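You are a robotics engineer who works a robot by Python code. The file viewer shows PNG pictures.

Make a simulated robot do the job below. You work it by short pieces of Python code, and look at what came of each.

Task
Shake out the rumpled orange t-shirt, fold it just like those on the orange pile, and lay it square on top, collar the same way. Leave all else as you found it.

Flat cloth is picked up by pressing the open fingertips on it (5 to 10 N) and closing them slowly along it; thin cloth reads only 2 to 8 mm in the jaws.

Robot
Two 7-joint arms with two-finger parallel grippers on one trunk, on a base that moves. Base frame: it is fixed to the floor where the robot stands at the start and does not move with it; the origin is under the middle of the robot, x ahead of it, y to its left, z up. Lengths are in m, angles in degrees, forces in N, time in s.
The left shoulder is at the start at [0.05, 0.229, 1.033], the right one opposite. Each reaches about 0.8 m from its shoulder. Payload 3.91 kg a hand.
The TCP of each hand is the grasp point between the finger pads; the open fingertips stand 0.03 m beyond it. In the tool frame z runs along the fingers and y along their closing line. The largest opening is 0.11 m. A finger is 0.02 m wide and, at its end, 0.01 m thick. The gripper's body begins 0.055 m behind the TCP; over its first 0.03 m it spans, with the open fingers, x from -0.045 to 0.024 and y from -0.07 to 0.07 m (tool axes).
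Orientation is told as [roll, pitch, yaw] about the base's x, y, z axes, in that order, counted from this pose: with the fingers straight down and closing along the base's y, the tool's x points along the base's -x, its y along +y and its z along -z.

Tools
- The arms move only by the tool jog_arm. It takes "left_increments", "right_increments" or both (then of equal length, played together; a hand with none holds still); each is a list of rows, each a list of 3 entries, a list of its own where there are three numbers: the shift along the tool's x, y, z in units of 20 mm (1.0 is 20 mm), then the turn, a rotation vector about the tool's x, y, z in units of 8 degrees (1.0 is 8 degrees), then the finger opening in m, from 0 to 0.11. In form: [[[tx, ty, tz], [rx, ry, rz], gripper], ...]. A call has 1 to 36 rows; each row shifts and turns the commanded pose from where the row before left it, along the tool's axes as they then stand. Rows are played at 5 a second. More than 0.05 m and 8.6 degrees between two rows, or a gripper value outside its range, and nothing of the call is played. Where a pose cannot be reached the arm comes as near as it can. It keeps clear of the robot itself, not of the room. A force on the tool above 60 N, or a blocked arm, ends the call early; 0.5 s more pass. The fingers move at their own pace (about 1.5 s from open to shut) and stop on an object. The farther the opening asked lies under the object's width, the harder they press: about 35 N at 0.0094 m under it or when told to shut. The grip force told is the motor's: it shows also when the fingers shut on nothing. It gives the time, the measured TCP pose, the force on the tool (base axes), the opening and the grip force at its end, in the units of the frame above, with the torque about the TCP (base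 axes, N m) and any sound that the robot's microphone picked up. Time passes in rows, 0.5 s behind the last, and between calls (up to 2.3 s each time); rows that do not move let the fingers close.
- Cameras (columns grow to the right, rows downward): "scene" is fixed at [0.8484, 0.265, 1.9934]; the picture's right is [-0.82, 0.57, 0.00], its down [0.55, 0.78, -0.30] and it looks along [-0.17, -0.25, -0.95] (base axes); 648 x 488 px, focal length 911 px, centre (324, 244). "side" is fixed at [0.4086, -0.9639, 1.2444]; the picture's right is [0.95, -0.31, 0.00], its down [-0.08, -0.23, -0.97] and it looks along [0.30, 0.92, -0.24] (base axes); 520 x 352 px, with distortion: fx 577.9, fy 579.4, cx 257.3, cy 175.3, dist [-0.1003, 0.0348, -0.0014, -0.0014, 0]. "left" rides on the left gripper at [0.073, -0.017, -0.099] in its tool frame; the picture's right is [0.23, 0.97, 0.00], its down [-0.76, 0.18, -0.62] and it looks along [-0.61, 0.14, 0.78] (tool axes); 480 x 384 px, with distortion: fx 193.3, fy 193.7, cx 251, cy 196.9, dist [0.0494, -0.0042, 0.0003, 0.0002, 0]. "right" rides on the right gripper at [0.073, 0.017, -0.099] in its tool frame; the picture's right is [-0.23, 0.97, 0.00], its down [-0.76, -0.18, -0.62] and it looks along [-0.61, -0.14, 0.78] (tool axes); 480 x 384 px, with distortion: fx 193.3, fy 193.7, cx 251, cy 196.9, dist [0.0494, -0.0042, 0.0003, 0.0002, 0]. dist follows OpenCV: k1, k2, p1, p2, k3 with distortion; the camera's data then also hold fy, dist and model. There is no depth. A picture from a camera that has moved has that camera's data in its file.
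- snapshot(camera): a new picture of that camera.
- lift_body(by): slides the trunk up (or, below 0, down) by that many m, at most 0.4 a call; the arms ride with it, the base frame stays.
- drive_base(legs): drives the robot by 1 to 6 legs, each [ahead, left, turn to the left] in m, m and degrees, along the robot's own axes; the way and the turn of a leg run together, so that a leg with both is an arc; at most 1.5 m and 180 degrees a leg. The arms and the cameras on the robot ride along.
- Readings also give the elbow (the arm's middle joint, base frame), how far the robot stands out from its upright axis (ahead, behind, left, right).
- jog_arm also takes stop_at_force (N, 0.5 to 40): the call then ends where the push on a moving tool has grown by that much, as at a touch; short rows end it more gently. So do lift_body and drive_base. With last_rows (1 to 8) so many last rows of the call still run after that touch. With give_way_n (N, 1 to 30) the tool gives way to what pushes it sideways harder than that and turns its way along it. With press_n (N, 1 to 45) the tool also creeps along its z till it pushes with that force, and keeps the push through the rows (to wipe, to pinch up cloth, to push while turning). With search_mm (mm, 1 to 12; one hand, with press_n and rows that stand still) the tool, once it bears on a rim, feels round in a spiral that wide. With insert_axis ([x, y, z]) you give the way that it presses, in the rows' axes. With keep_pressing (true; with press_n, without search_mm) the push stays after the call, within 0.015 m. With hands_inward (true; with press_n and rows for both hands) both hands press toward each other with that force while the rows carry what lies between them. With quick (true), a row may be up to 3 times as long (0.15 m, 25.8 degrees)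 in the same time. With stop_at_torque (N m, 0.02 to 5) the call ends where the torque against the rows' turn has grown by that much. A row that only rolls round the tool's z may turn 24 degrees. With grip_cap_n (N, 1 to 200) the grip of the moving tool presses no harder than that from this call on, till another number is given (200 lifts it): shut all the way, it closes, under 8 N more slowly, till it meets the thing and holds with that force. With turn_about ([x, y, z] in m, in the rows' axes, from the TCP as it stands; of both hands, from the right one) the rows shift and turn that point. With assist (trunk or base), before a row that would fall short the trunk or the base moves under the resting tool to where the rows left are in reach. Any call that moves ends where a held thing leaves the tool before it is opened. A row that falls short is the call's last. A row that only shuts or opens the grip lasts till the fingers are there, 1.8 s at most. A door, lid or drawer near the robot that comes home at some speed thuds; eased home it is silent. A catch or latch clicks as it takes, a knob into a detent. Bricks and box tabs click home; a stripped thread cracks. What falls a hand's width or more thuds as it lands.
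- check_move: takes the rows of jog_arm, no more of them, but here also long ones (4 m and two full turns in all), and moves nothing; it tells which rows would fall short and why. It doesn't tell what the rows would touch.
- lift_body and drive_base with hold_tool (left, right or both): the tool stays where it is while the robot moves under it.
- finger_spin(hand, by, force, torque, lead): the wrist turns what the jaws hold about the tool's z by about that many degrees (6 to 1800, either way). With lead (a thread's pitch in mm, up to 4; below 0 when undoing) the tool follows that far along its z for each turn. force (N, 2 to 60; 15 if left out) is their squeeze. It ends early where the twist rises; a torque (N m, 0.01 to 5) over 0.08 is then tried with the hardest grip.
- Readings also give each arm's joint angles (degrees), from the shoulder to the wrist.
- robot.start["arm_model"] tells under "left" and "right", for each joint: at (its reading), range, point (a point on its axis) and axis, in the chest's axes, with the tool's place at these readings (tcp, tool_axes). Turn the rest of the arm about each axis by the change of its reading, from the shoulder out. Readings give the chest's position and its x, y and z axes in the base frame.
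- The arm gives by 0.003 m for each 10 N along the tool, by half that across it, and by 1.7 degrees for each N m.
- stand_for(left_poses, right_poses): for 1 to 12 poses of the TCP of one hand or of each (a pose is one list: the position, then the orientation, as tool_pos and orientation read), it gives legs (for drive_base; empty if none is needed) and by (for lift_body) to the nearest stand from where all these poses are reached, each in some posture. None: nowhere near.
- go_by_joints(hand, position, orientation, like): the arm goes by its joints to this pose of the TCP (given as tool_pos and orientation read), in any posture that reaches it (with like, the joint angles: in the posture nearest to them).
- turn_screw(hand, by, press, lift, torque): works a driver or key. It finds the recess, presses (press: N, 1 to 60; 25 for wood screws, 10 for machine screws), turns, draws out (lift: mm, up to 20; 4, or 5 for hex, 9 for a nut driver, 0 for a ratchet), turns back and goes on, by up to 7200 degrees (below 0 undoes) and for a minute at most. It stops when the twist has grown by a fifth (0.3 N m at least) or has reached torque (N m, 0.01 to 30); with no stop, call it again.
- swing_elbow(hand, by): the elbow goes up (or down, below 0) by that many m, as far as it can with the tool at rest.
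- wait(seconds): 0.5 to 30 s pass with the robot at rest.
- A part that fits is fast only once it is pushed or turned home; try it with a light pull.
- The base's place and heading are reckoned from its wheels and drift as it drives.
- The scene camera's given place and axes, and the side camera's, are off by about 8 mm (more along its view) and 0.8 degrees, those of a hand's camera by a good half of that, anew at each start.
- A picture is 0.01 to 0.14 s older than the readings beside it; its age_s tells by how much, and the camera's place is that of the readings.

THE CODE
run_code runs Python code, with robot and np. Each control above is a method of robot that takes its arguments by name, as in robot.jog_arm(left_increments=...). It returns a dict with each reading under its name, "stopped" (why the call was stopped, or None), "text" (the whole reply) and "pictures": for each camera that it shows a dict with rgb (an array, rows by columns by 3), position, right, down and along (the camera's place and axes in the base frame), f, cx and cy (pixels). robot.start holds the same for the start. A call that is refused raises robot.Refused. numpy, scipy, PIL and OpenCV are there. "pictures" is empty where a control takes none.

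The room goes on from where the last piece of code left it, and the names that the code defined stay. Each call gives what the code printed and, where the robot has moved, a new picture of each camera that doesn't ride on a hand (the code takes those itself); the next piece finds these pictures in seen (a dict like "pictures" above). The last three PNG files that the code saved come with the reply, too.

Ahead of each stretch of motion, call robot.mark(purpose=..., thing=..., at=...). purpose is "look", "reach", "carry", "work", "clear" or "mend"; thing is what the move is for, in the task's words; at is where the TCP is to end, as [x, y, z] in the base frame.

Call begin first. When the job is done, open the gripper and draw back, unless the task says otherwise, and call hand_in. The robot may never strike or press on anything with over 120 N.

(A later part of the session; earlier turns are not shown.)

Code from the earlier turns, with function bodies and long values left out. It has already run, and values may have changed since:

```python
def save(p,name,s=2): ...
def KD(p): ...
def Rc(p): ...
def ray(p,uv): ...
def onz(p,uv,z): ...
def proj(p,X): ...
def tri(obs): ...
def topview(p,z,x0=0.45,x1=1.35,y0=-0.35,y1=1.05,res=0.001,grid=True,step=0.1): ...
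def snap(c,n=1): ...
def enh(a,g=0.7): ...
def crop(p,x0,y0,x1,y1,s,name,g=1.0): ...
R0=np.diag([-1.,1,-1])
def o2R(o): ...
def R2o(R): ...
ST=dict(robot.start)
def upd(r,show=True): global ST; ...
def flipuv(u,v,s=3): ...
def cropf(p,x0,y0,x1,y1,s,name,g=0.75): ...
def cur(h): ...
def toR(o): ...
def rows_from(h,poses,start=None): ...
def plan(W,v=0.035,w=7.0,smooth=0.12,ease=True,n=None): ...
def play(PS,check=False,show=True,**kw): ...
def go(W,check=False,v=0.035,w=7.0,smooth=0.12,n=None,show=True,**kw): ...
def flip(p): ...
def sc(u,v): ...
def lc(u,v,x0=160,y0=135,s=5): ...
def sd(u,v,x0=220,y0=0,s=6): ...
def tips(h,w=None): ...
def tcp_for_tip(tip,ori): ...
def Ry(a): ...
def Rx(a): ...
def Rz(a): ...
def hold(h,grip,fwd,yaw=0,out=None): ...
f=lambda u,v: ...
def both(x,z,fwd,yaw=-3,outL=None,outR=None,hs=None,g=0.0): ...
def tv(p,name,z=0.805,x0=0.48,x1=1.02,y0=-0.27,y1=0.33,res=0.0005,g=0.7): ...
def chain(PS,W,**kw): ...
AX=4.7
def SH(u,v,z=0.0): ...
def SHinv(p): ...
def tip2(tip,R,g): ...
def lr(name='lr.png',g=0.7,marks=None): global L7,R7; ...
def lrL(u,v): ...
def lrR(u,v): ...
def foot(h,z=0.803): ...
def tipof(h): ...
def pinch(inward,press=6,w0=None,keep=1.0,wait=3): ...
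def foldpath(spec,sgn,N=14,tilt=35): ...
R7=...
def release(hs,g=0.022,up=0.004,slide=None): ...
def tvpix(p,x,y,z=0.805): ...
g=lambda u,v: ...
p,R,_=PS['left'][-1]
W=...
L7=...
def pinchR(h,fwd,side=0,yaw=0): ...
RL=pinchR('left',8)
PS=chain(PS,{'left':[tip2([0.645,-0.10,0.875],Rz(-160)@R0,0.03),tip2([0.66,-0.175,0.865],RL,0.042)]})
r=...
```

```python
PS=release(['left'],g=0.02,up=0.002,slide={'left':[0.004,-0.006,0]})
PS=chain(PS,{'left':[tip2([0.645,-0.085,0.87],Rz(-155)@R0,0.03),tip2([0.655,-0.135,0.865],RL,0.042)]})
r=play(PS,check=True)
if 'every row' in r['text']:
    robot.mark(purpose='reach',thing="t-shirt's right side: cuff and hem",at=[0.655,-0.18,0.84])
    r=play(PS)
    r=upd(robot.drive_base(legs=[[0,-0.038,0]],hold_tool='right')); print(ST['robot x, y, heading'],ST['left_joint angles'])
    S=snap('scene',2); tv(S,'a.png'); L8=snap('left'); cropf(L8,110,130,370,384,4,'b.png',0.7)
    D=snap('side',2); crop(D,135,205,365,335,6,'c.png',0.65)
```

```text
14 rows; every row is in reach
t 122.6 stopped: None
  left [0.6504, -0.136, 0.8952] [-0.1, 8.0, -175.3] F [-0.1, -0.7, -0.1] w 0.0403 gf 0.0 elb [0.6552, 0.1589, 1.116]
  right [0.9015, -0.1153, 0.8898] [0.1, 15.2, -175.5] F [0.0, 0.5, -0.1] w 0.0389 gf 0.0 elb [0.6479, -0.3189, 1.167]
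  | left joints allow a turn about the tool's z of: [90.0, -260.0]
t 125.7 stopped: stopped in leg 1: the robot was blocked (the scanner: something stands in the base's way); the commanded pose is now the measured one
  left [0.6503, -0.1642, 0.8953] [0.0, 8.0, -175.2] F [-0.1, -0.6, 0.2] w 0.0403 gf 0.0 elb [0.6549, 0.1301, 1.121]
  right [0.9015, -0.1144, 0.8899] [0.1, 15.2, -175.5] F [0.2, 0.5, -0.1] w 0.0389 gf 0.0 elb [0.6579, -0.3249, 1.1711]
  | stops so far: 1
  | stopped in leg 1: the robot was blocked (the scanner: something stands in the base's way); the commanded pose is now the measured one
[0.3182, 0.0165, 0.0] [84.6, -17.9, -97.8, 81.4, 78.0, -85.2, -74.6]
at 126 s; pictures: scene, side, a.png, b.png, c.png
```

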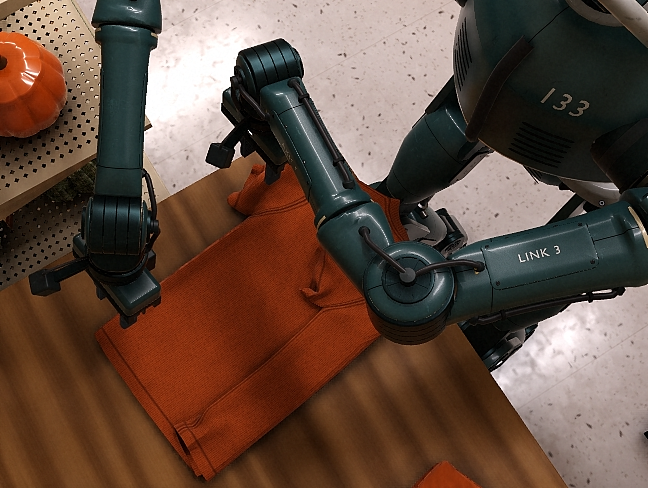

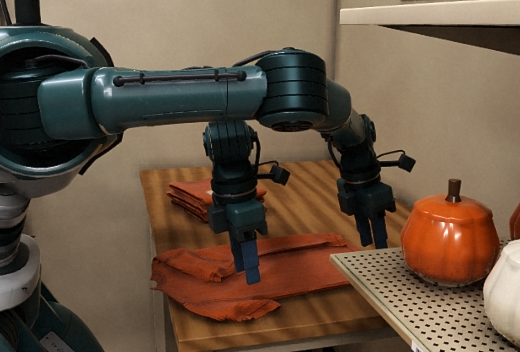

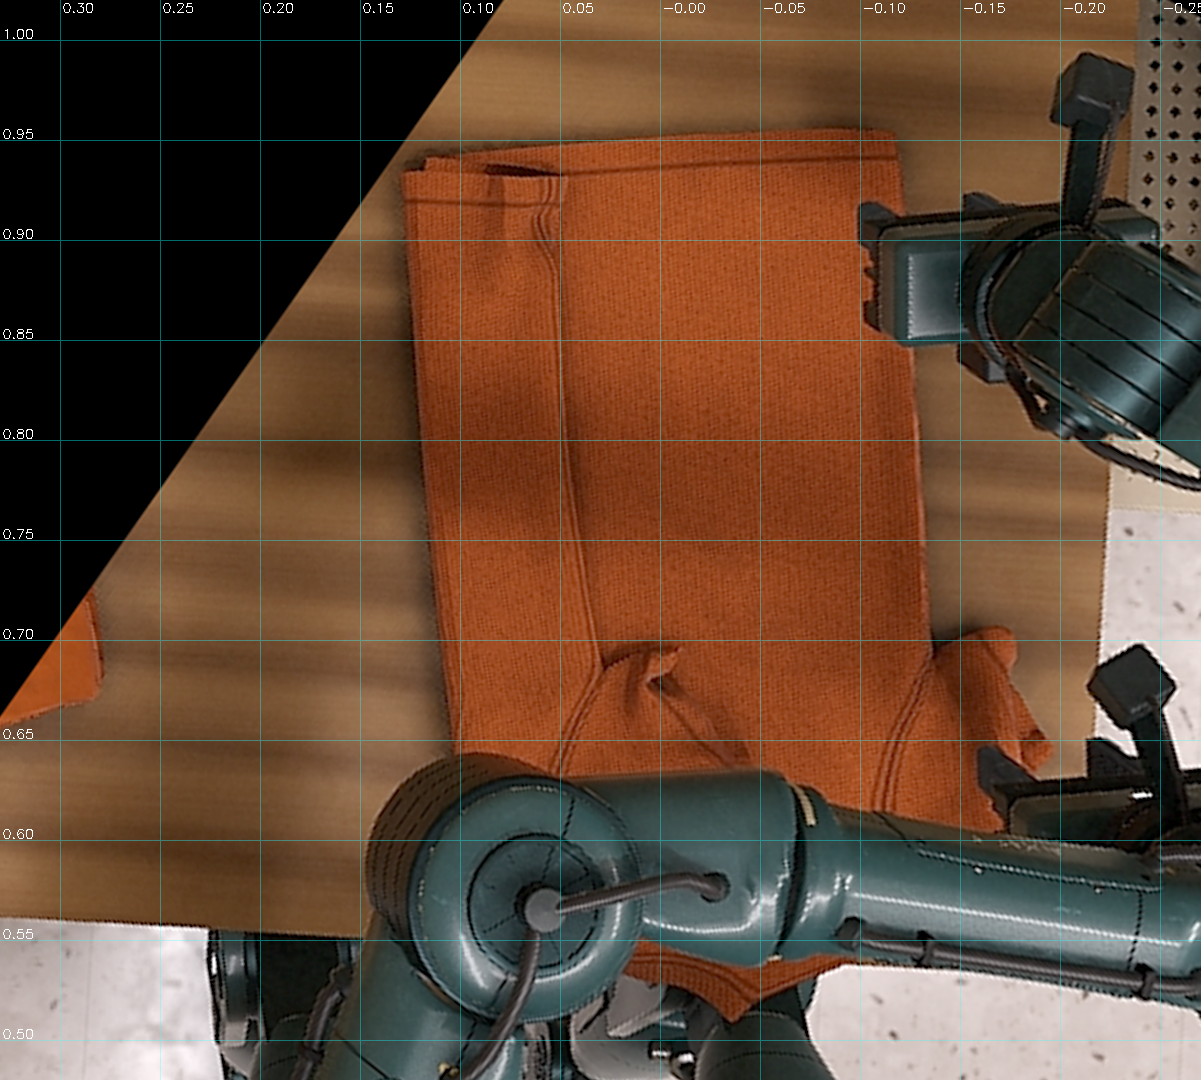

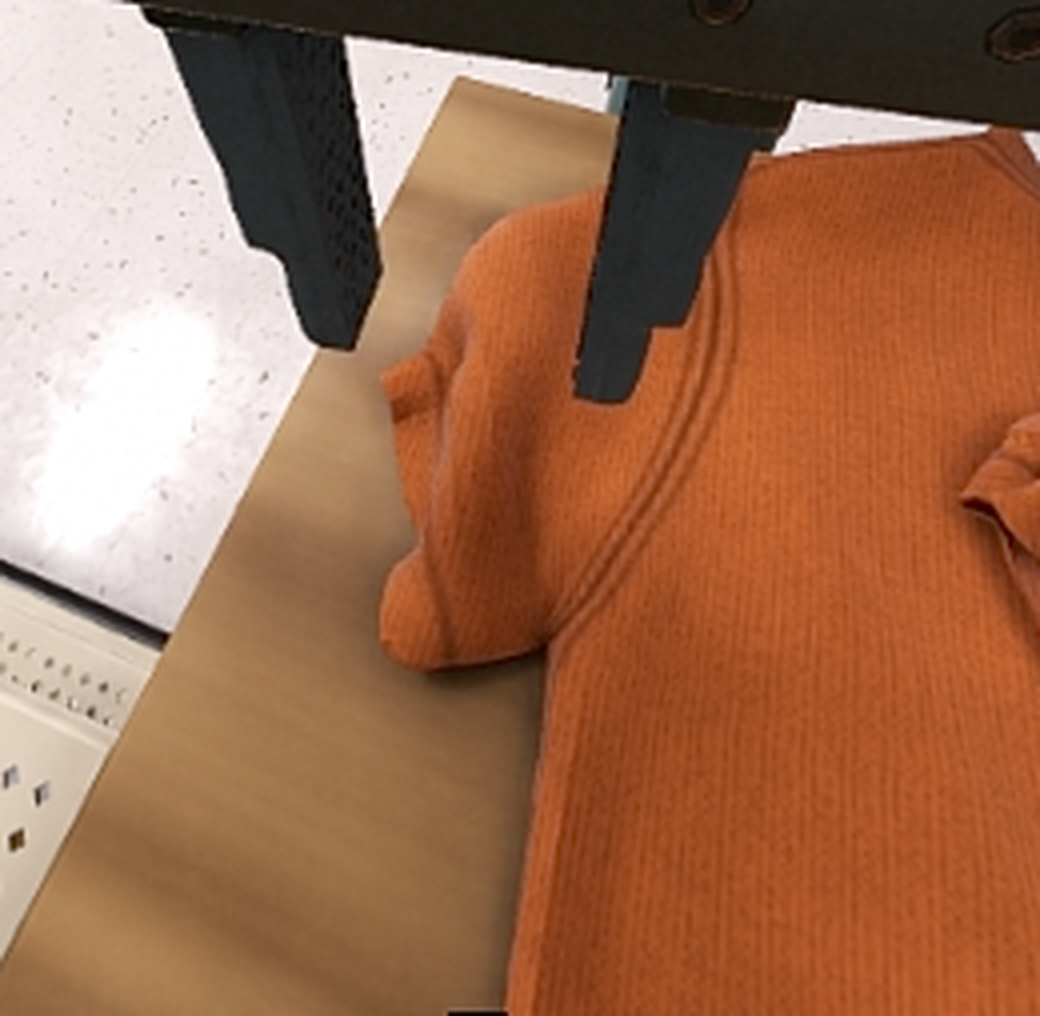

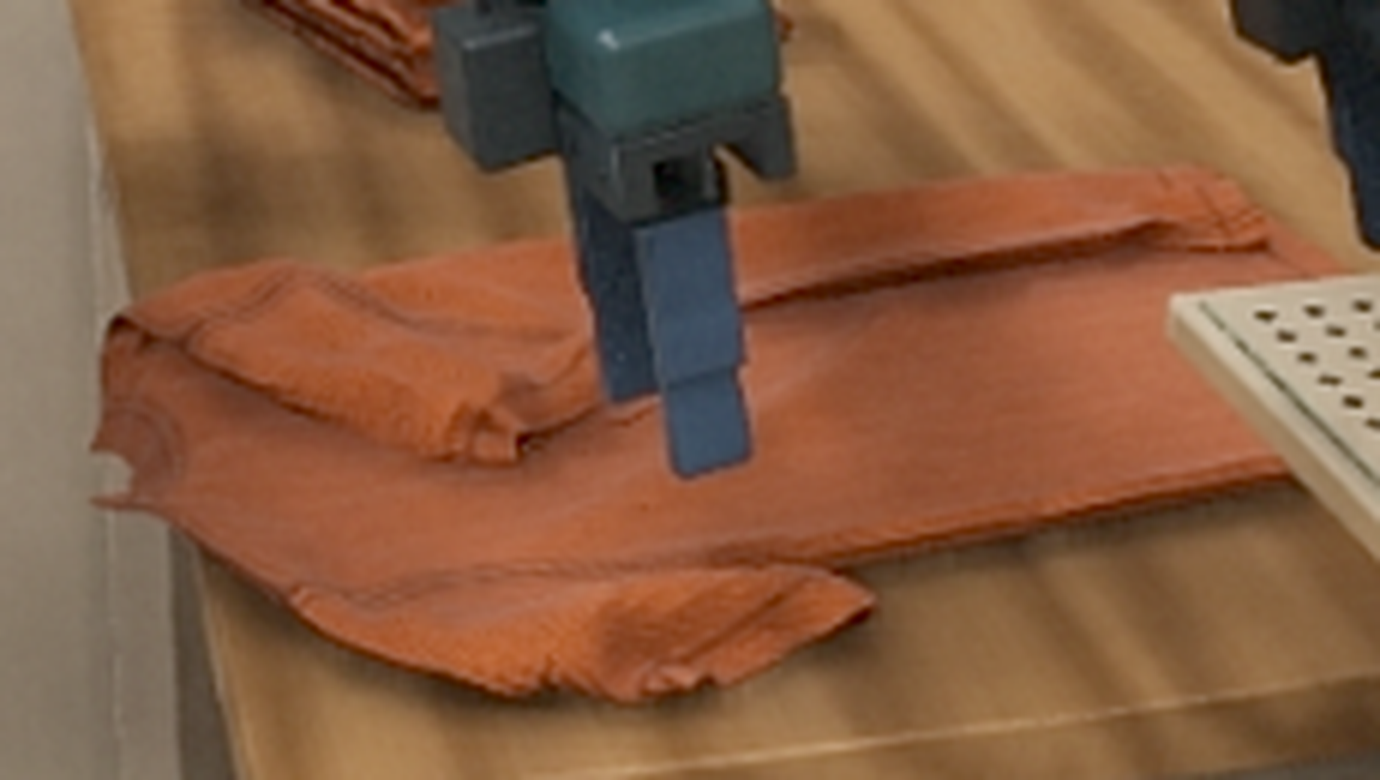

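```python
h=lambda u,v: lc(u,v,110,130,4)
for n,a in[('corner',(384,378)),('cuff2',(393,420)),('top/stitch',(432,352)),('bulge edge',(443,400)),('cuff mid',(418,540)),('bottom',(385,645))]:
    print(n,onz(L8,h(*a),0.805),onz(L8,h(*a),0.815))
print(tri([(L8,h(384,378)),(S,tvpix(S,0.647,-0.196))]))
print('table corner',onz(L8,h(458,77),0.80))
crop(S,215,140,315,230,12,'a.png',0.6)
for fw in(8,0):
    W={'left':[tip2([0.655,-0.192,0.84],pinchR('left',fw),0.034),tip2([0.655,-0.192,0.803],pinchR('left',fw),0.034)]}
    go(W,check=True)
```

```text
corner [ 0.6488 -0.1937  0.805 ] [ 0.6518 -0.1911  0.815 ]
cuff2 [ 0.6587 -0.1873  0.805 ] [ 0.6612 -0.1851  0.815 ]
top/stitch [ 0.638  -0.1838  0.805 ] [ 0.6415 -0.1817  0.815 ]
bulge edge [ 0.6498 -0.1765  0.805 ] [ 0.6527 -0.1749  0.815 ]
cuff mid [ 0.684  -0.1711  0.805 ] [ 0.6852 -0.1697  0.815 ]
bottom [ 0.7067 -0.1707  0.805 ] [ 0.7068 -0.1693  0.815 ]
(array([ 0.6483, -0.1942,  0.8069]), [0.0013, 0.0013])
table corner [ 0.5383 -0.2097  0.8   ]
4 rows; every row is in reach
4 rows; every row is in reach
at 126 s; pictures: scene, side, a.png
```

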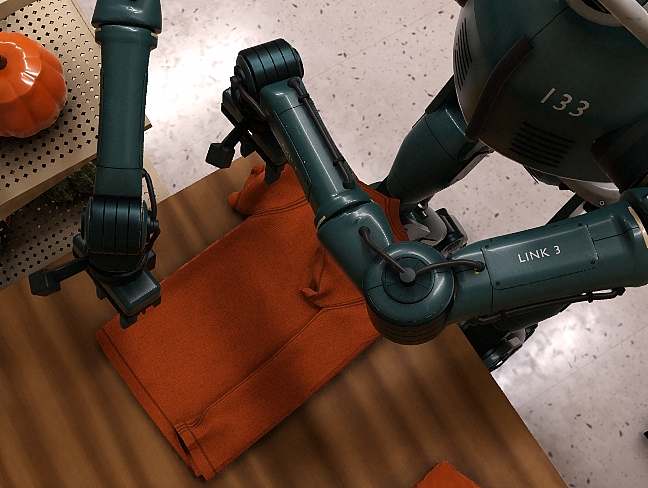

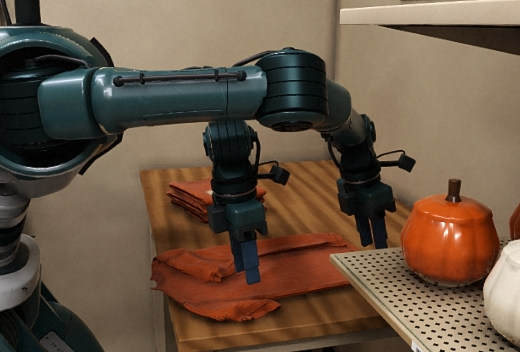

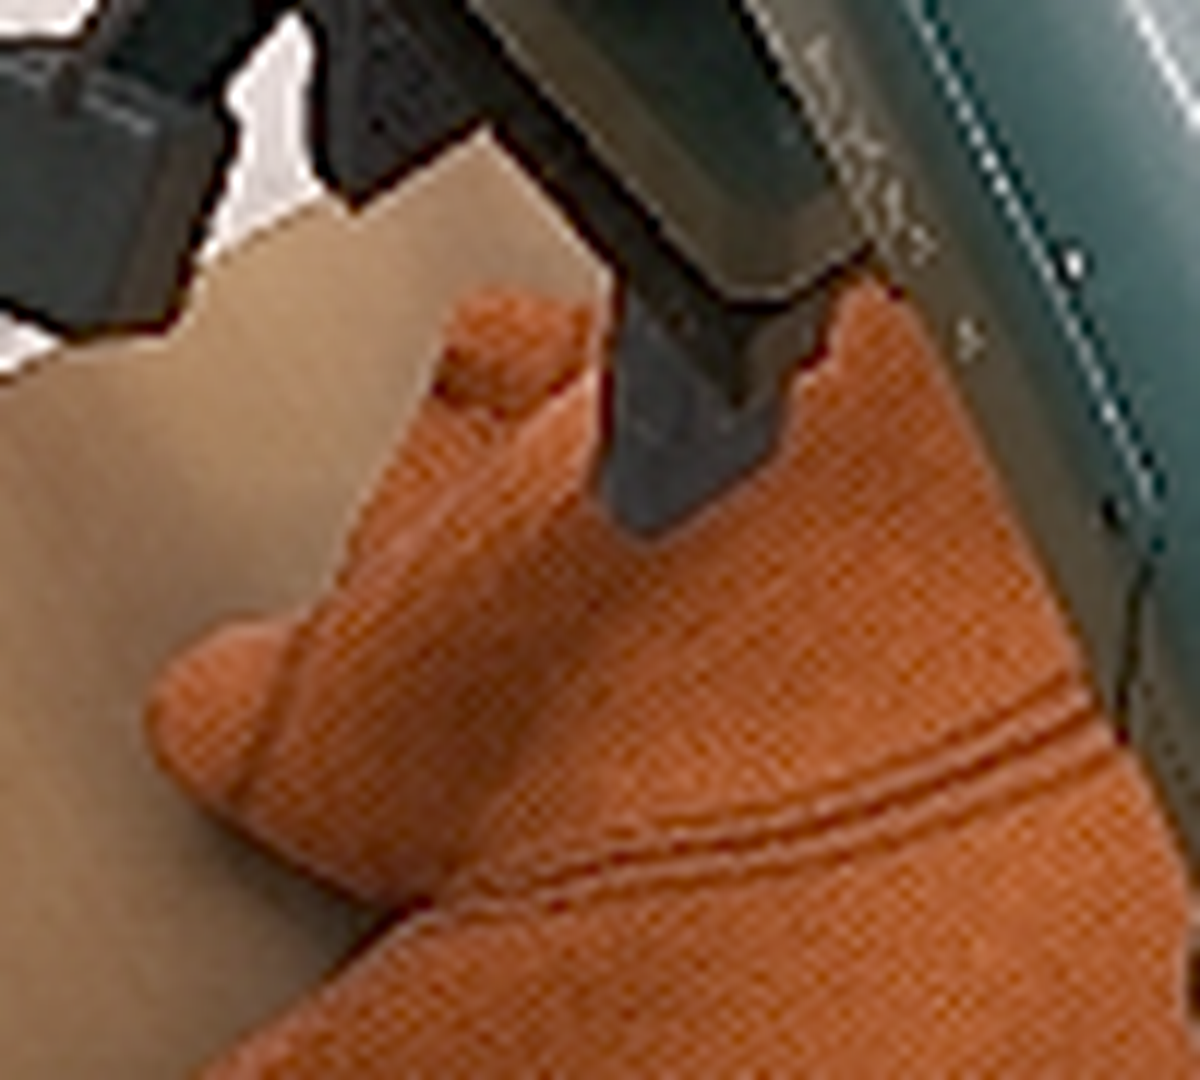

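```python
R8=snap('right'); lr(marks={'right':foot('right')})
e1=onz(R7,lrR(1311,420),0.806); e2=onz(R7,lrR(1325,490),0.806); print('edge',e1,e2,SHinv(e1),SHinv(e2),SHinv(tipof('right')))
RL=pinchR('left',5); RR=pinchR('right',15)
vE=(SHinv(e1)[1]+SHinv(e2)[1])/2; vc=vE+0.024-0.019
W={'left':[tip2([0.649,-0.198,0.84],RL,0.028),tip2([0.649,-0.200,0.815],RL,0.028),tip2([0.649,-0.189,0.807],RL,0.028)],
   'right':[tip2(SH(0.21,vc,0.04),RR,0.038),tip2(SH(0.21,vc,0.016),RR,0.038),tip2(SH(0.21,vc,0.008),RR,0.038)]}
r=go(W,check=True,v=0.012)
```

```text
edge [ 0.9026 -0.1258  0.806 ] [ 0.9203 -0.1242  0.806 ] [ 0.1998 -0.1642  0.006 ] [ 0.2175 -0.1641  0.006 ] [ 0.2075 -0.1529  0.0609]
9 rows; every row is in reach
at 126 s; pictures: scene, side, lr.png
```

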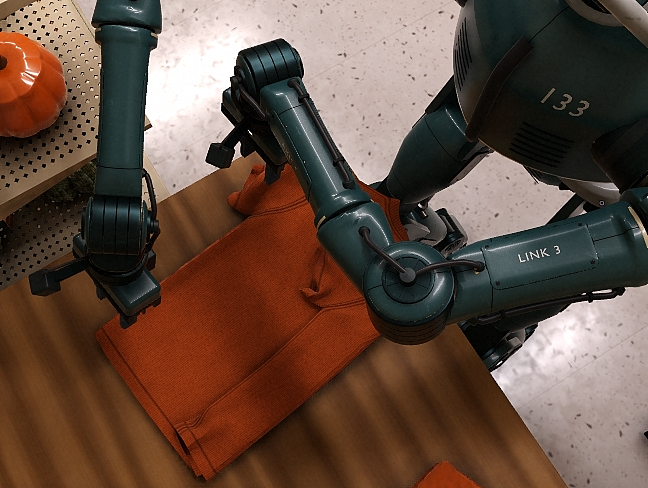

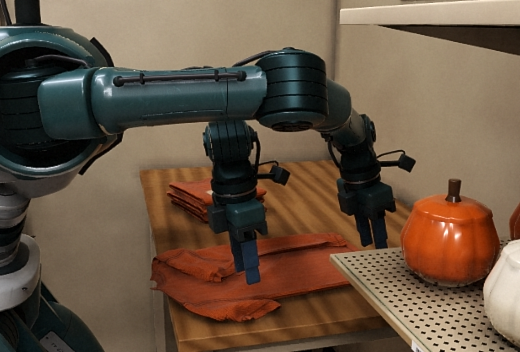

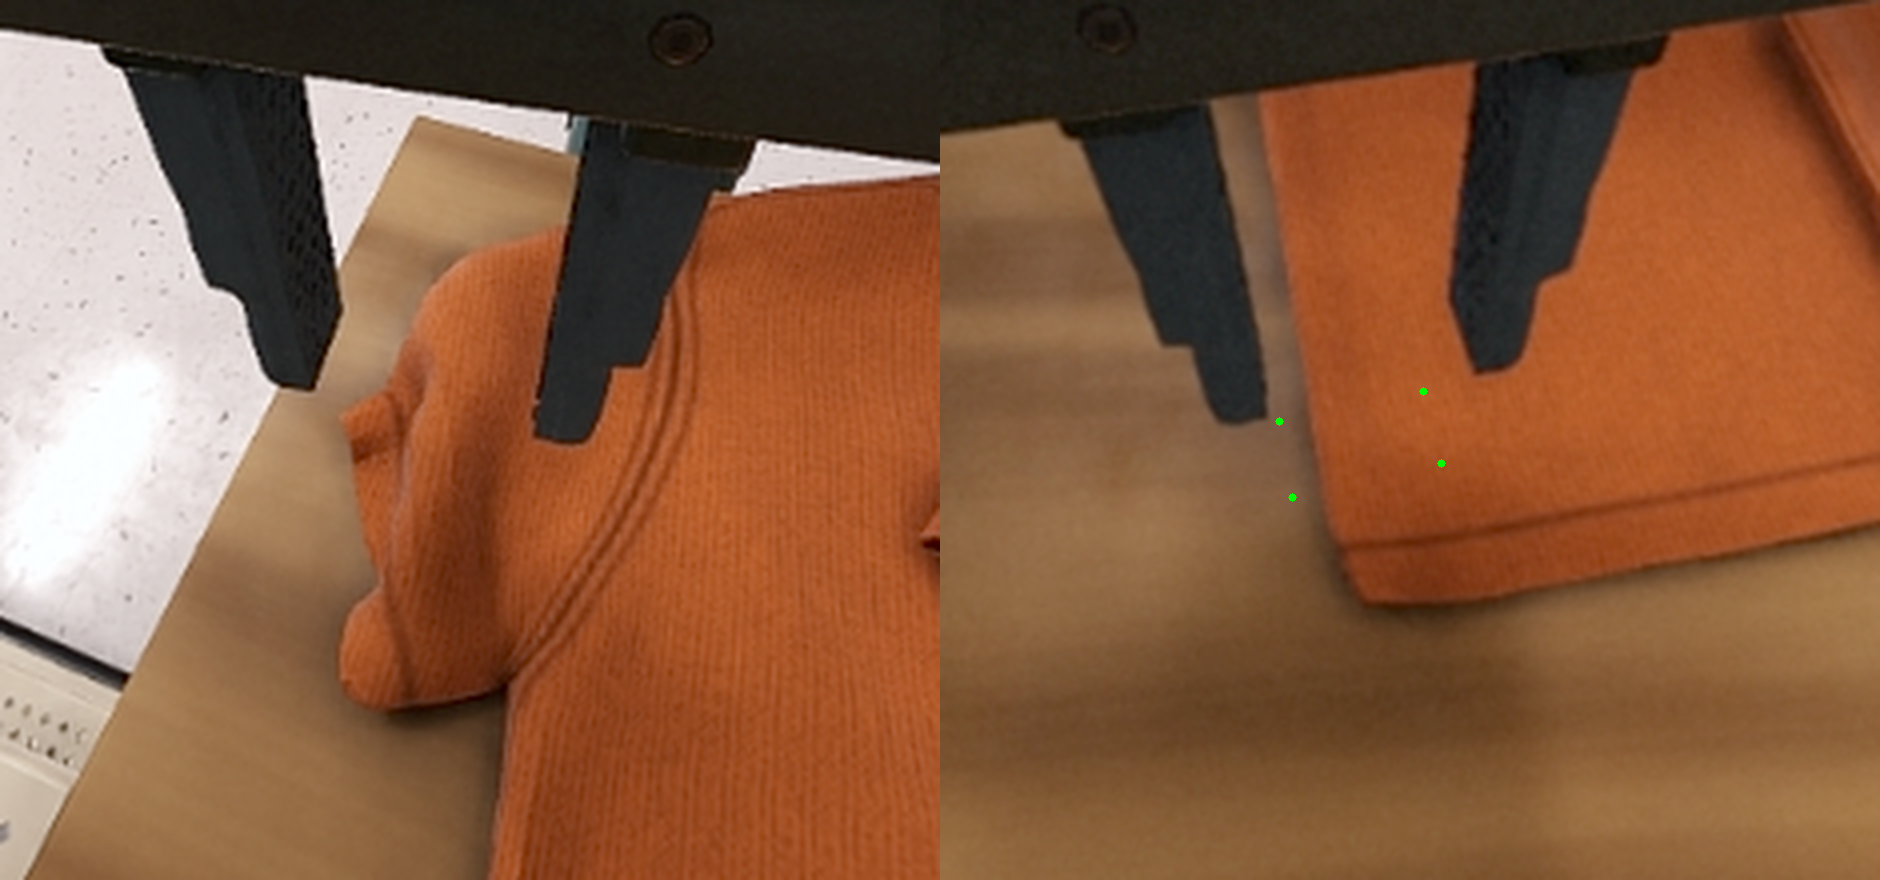

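```python
r=go(W,v=0.012); print(tipof('left'),SHinv(tipof('right')))
lr()
```

```text
t 127.8 stopped: None
  left [0.6468, -0.188, 0.8373] [0.1, 5.2, -175.4] F [0.0, -0.7, 0.0] w 0.0274 gf 0.1 elb [0.6249, 0.1109, 1.039]
  right [0.9047, -0.121, 0.8364] [0.2, 15.2, -175.4] F [0.1, 0.6, -0.1] w 0.0389 gf 0.0 elb [0.6611, -0.319, 1.1421]
  | left joints allow a turn about the tool's z of: [90.0, -70.0]
  | right joints allow a turn about the tool's z of: [120.0, -220.0]
  | stops so far: 1
[ 0.6495 -0.1878  0.8074] [ 0.2102 -0.1597  0.0074]
at 128 s; pictures: scene, side, lr.png
```

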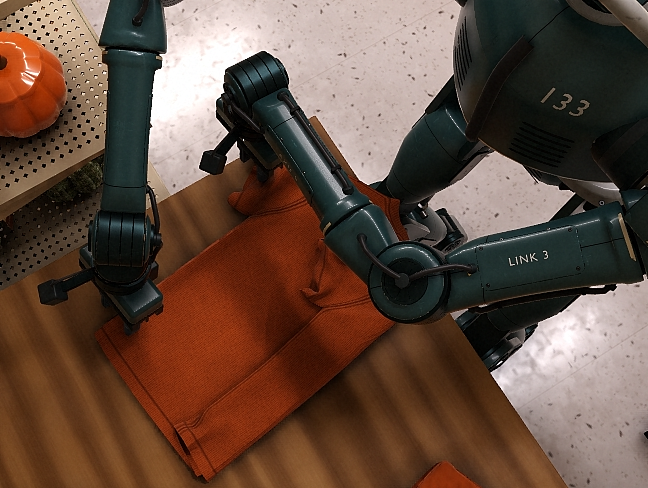

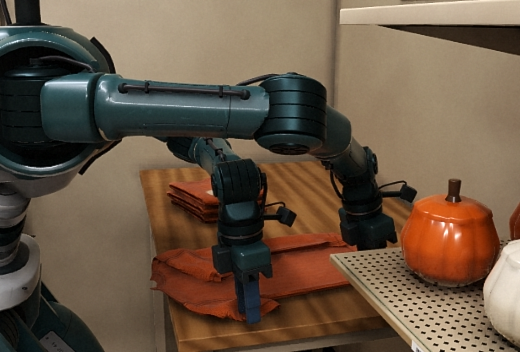

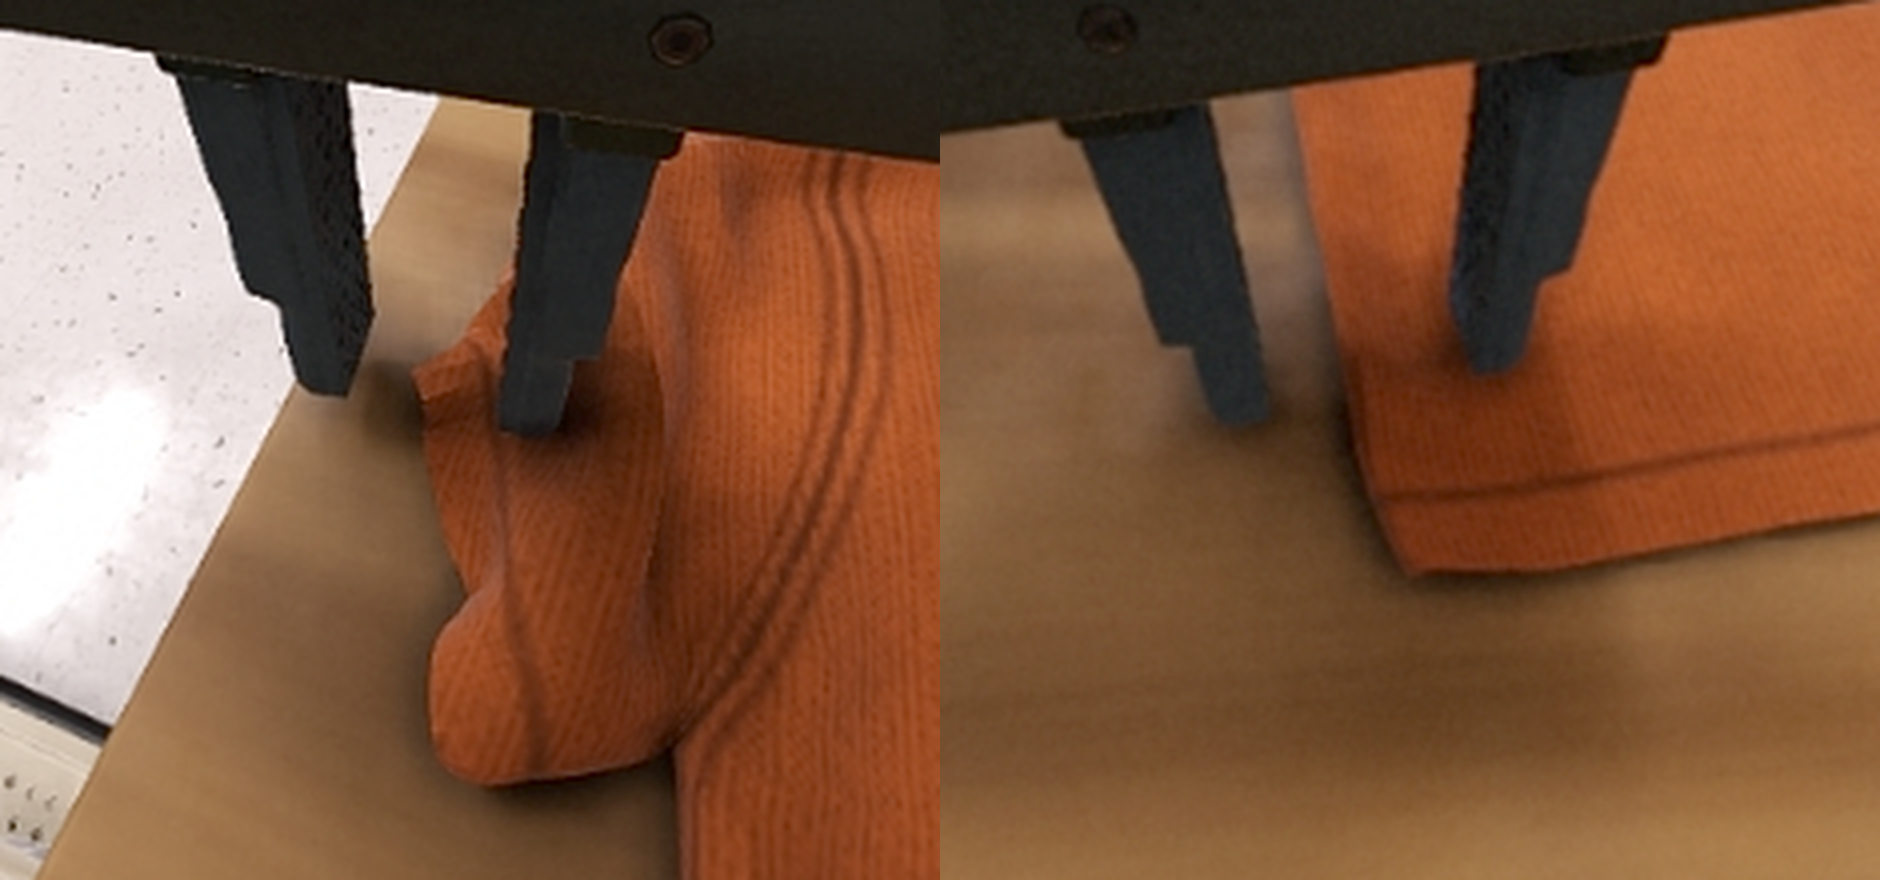

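```python
robot.mark(purpose='work',thing="t-shirt's right side: pinch and fold in",at=SH(0.21,-0.02,0.045).tolist())
r=pinch({'left':[0,1,0],'right':[0,1,0]})
print(SHinv(tipof('left')),SHinv(tipof('right')))
lr()
```

```text
t 130.0 stopped: None
  left [0.6457, -0.1762, 0.8314] [0.1, 4.9, -175.3] F [0.2, -1.7, 6.9] w 0.0015 gf 35.0 elb [0.6291, 0.123, 1.0339]
  right [0.9053, -0.1036, 0.8325] [-0.1, 15.1, -175.2] F [-0.1, -0.8, 6.6] w 0.0022 gf 35.1 elb [0.665, -0.3049, 1.1372]
  | left joints allow a turn about the tool's z of: [90.0, -110.0]
  | right joints allow a turn about the tool's z of: [120.0, -220.0]
  | stops so far: 1
[-0.0578 -0.1935  0.0015] [ 0.2121 -0.1423  0.0035]
at 130 s; pictures: scene, side, lr.png
```

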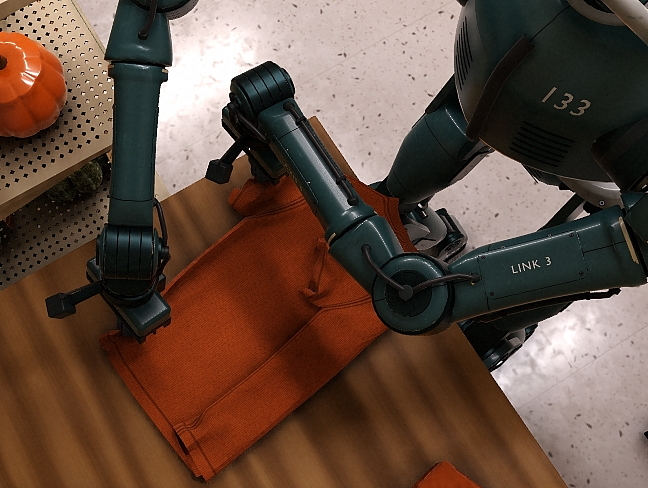

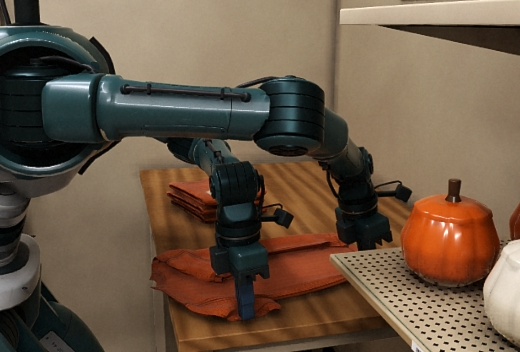

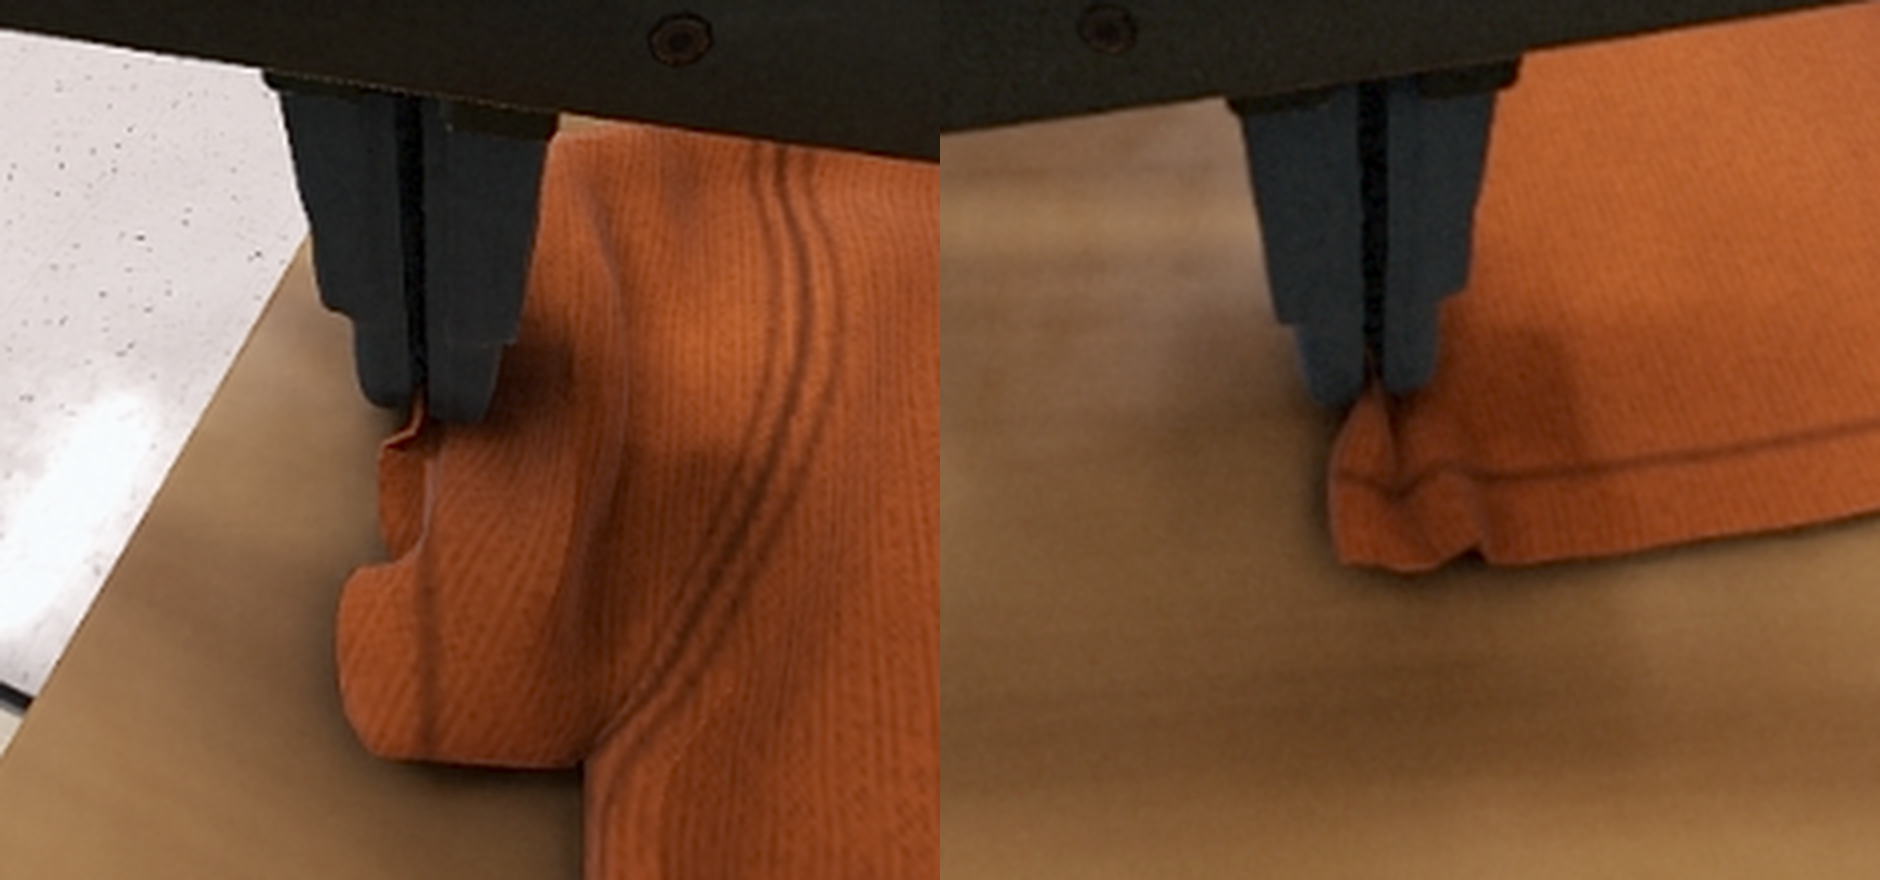

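```python
PS=foldpath({'left':(0.048,0.085,0.032,5,-0.008)},-1,N=15,tilt=35)
PS.update(foldpath({'right':(-0.034,0.035,0.019,15,0)},-1,N=15,tilt=28))
r=play(PS,check=True)
if 'every row' in r['text']:
    r=play(PS); print(SHinv(tipof('left')),SHinv(tipof('right')))
    S=snap('scene'); tv(S,'a.png'); L7=snap('left')
    save(enh(flip(L7),0.7),'l.png',2); crop(snap('side',2),135,205,365,335,6,'c.png',0.65)
```

```text
15 rows; every row is in reach
t 133.7 stopped: None
  left [0.6162, 0.082, 0.8537] [34.9, 4.4, -172.2] F [0.0, -0.7, -0.5] w 0.0015 gf 35.1 elb [0.5169, 0.4801, 1.0151]
  right [0.8959, 0.0183, 0.8408] [29.1, 13.2, -168.2] F [1.2, 0.5, -0.5] w 0.0022 gf 34.6 elb [0.6589, -0.1112, 1.115]
  | left joints allow a turn about the tool's z of: [140.0, -310.0]
  | right joints allow a turn about the tool's z of: [120.0, -220.0]
  | stops so far: 1
[-0.0658  0.0493  0.0292] [ 0.2127 -0.0338  0.0153]
at 136 s; pictures: scene, side, a.png, l.png, c.png
```

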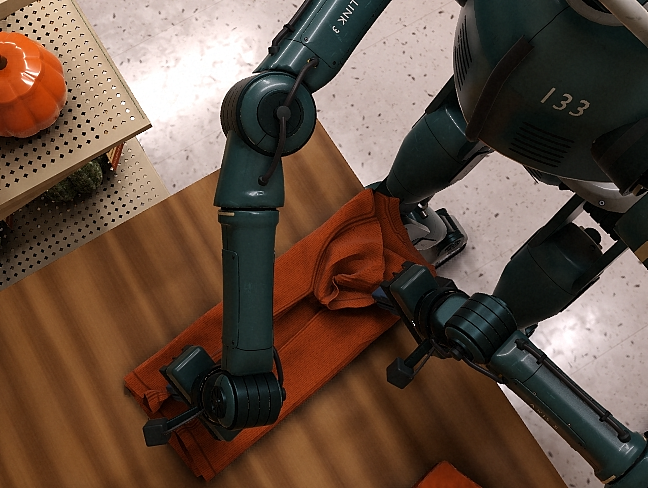

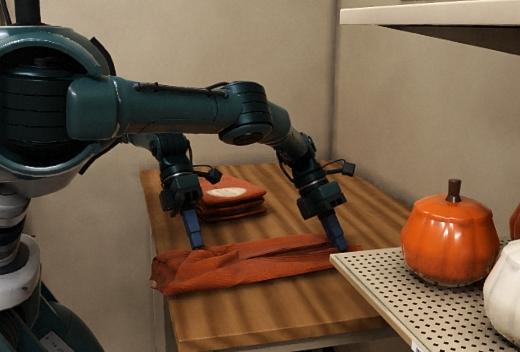

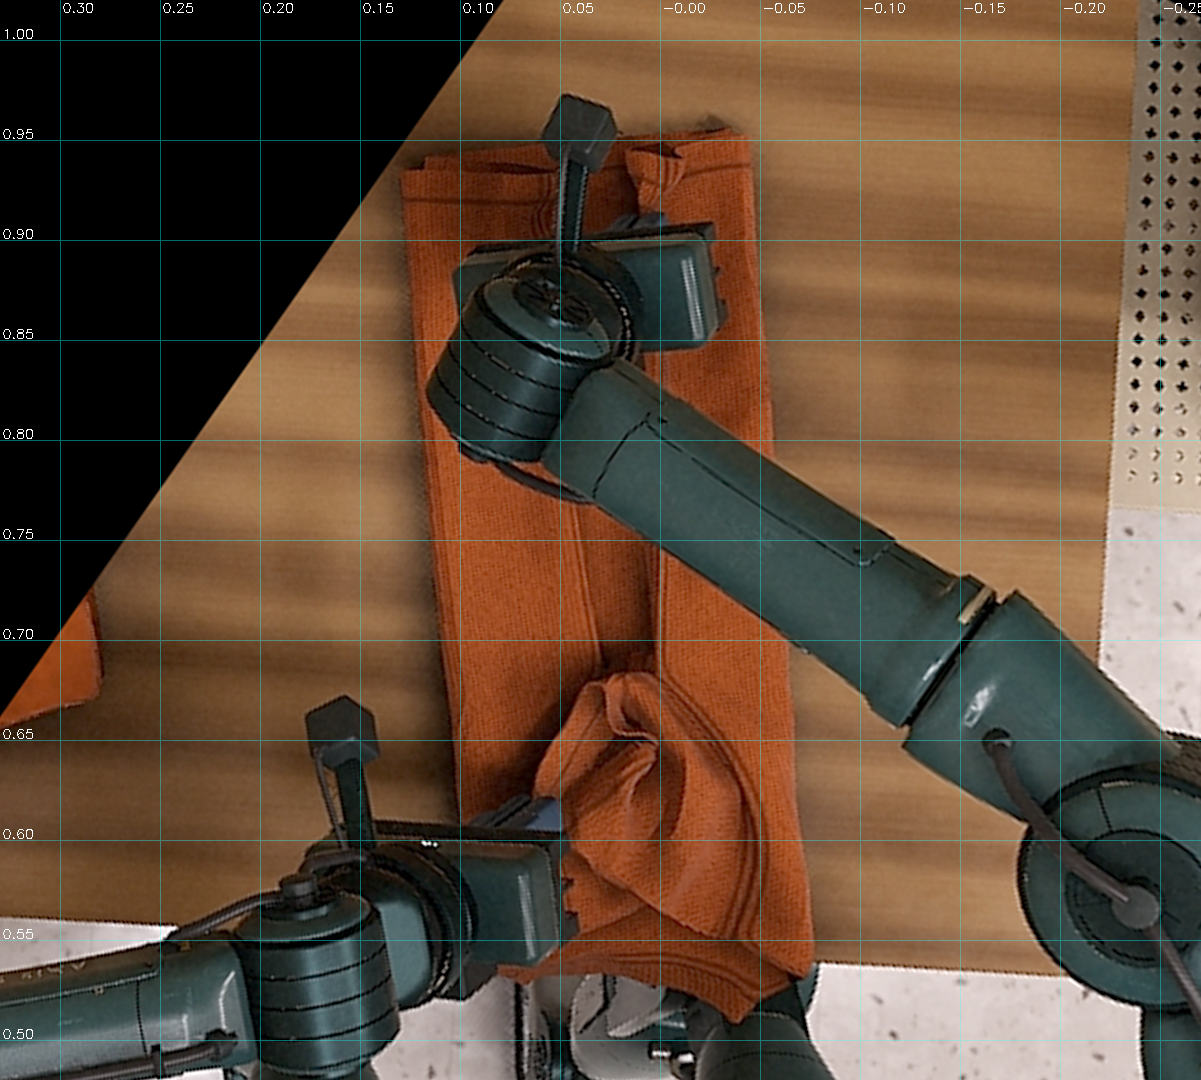

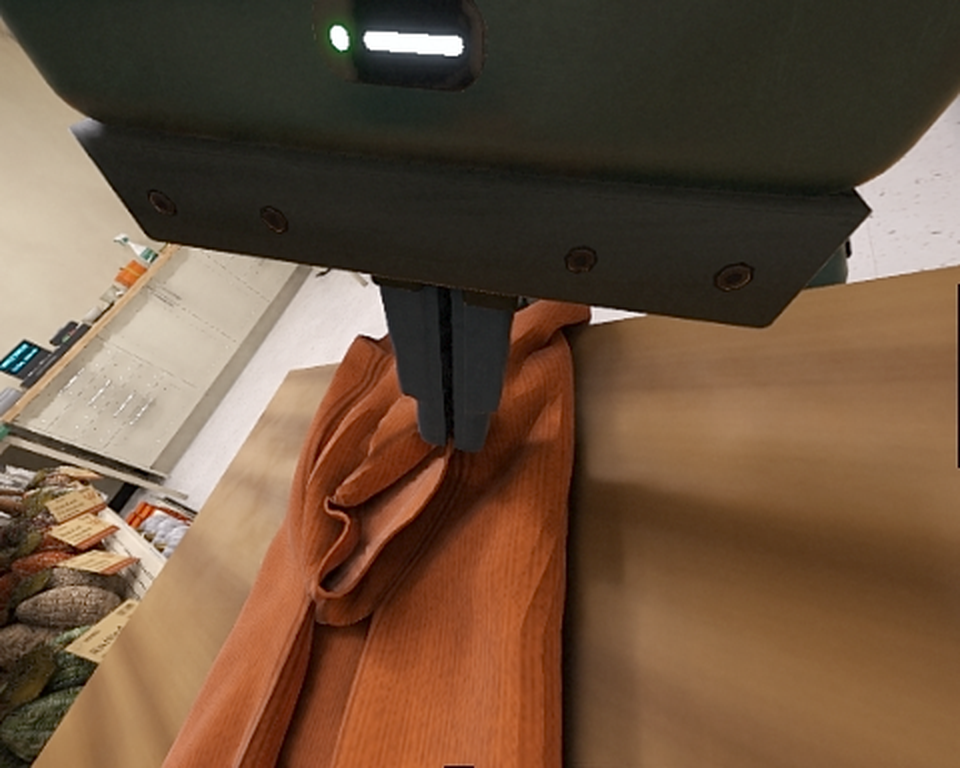

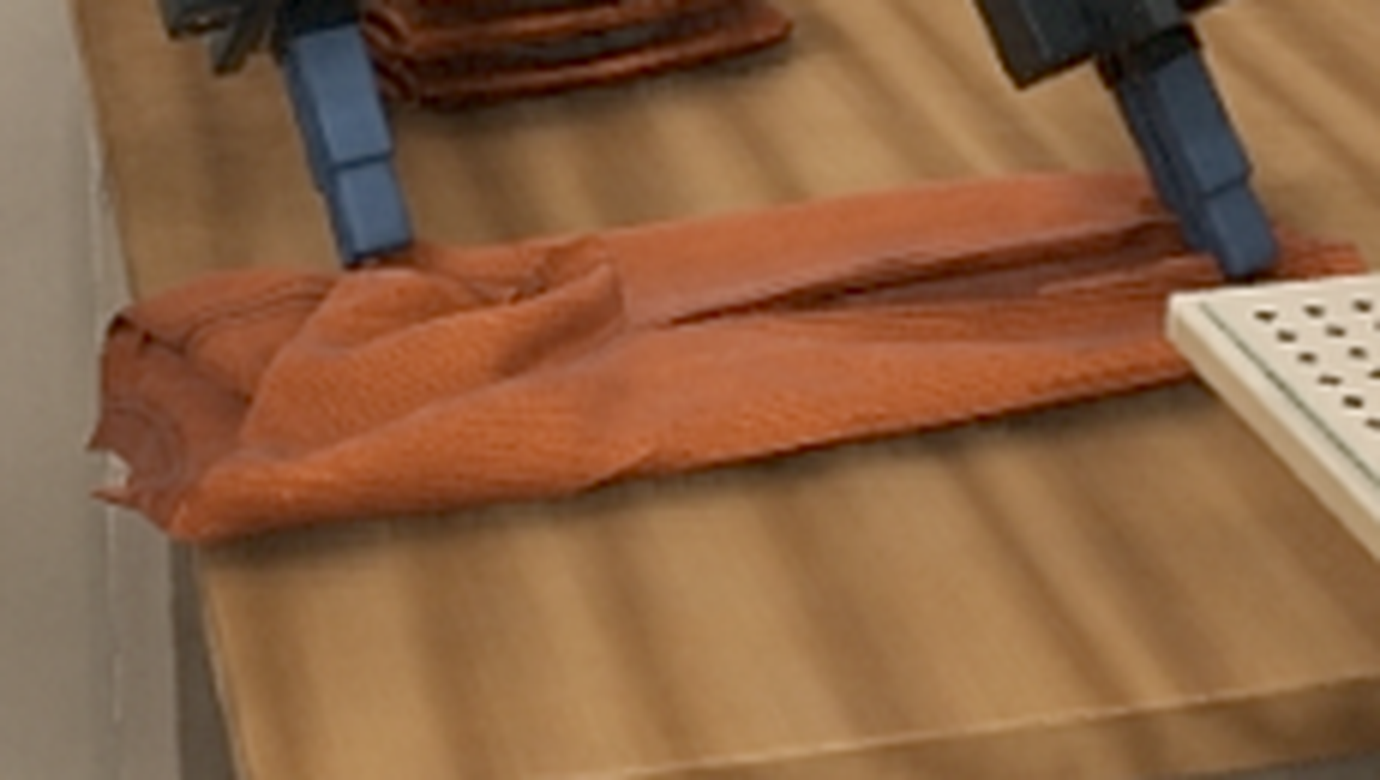

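```python
W={'left':[tip2(SH(-0.081,0.061,0.028),pinchR('left',5,-35),0)]}
r=go(W,check=True,v=0.008)
r=go(W,v=0.008)
S=snap('scene'); crop(S,290,180,450,340,8,'a.png',0.6); L7=snap('left'); cropf(L7,130,140,310,340,5,'b.png',0.65)
```

```text
4 rows; every row is in reach
t 137.8 stopped: None
  left [0.6009, 0.0923, 0.8523] [35.2, 4.1, -172.7] F [0.3, -1.0, 0.0] w 0.0015 gf 35.6 elb [0.504, 0.4909, 1.0209]
  right [0.8959, 0.0184, 0.8407] [29.1, 13.2, -168.2] F [1.2, 0.4, -0.5] w 0.0022 gf 35.0 elb [0.6589, -0.1112, 1.115]
  | left joints allow a turn about the tool's z of: [140.0, -320.0]
  | stops so far: 1
at 138 s; pictures: scene, side, a.png, b.png
```

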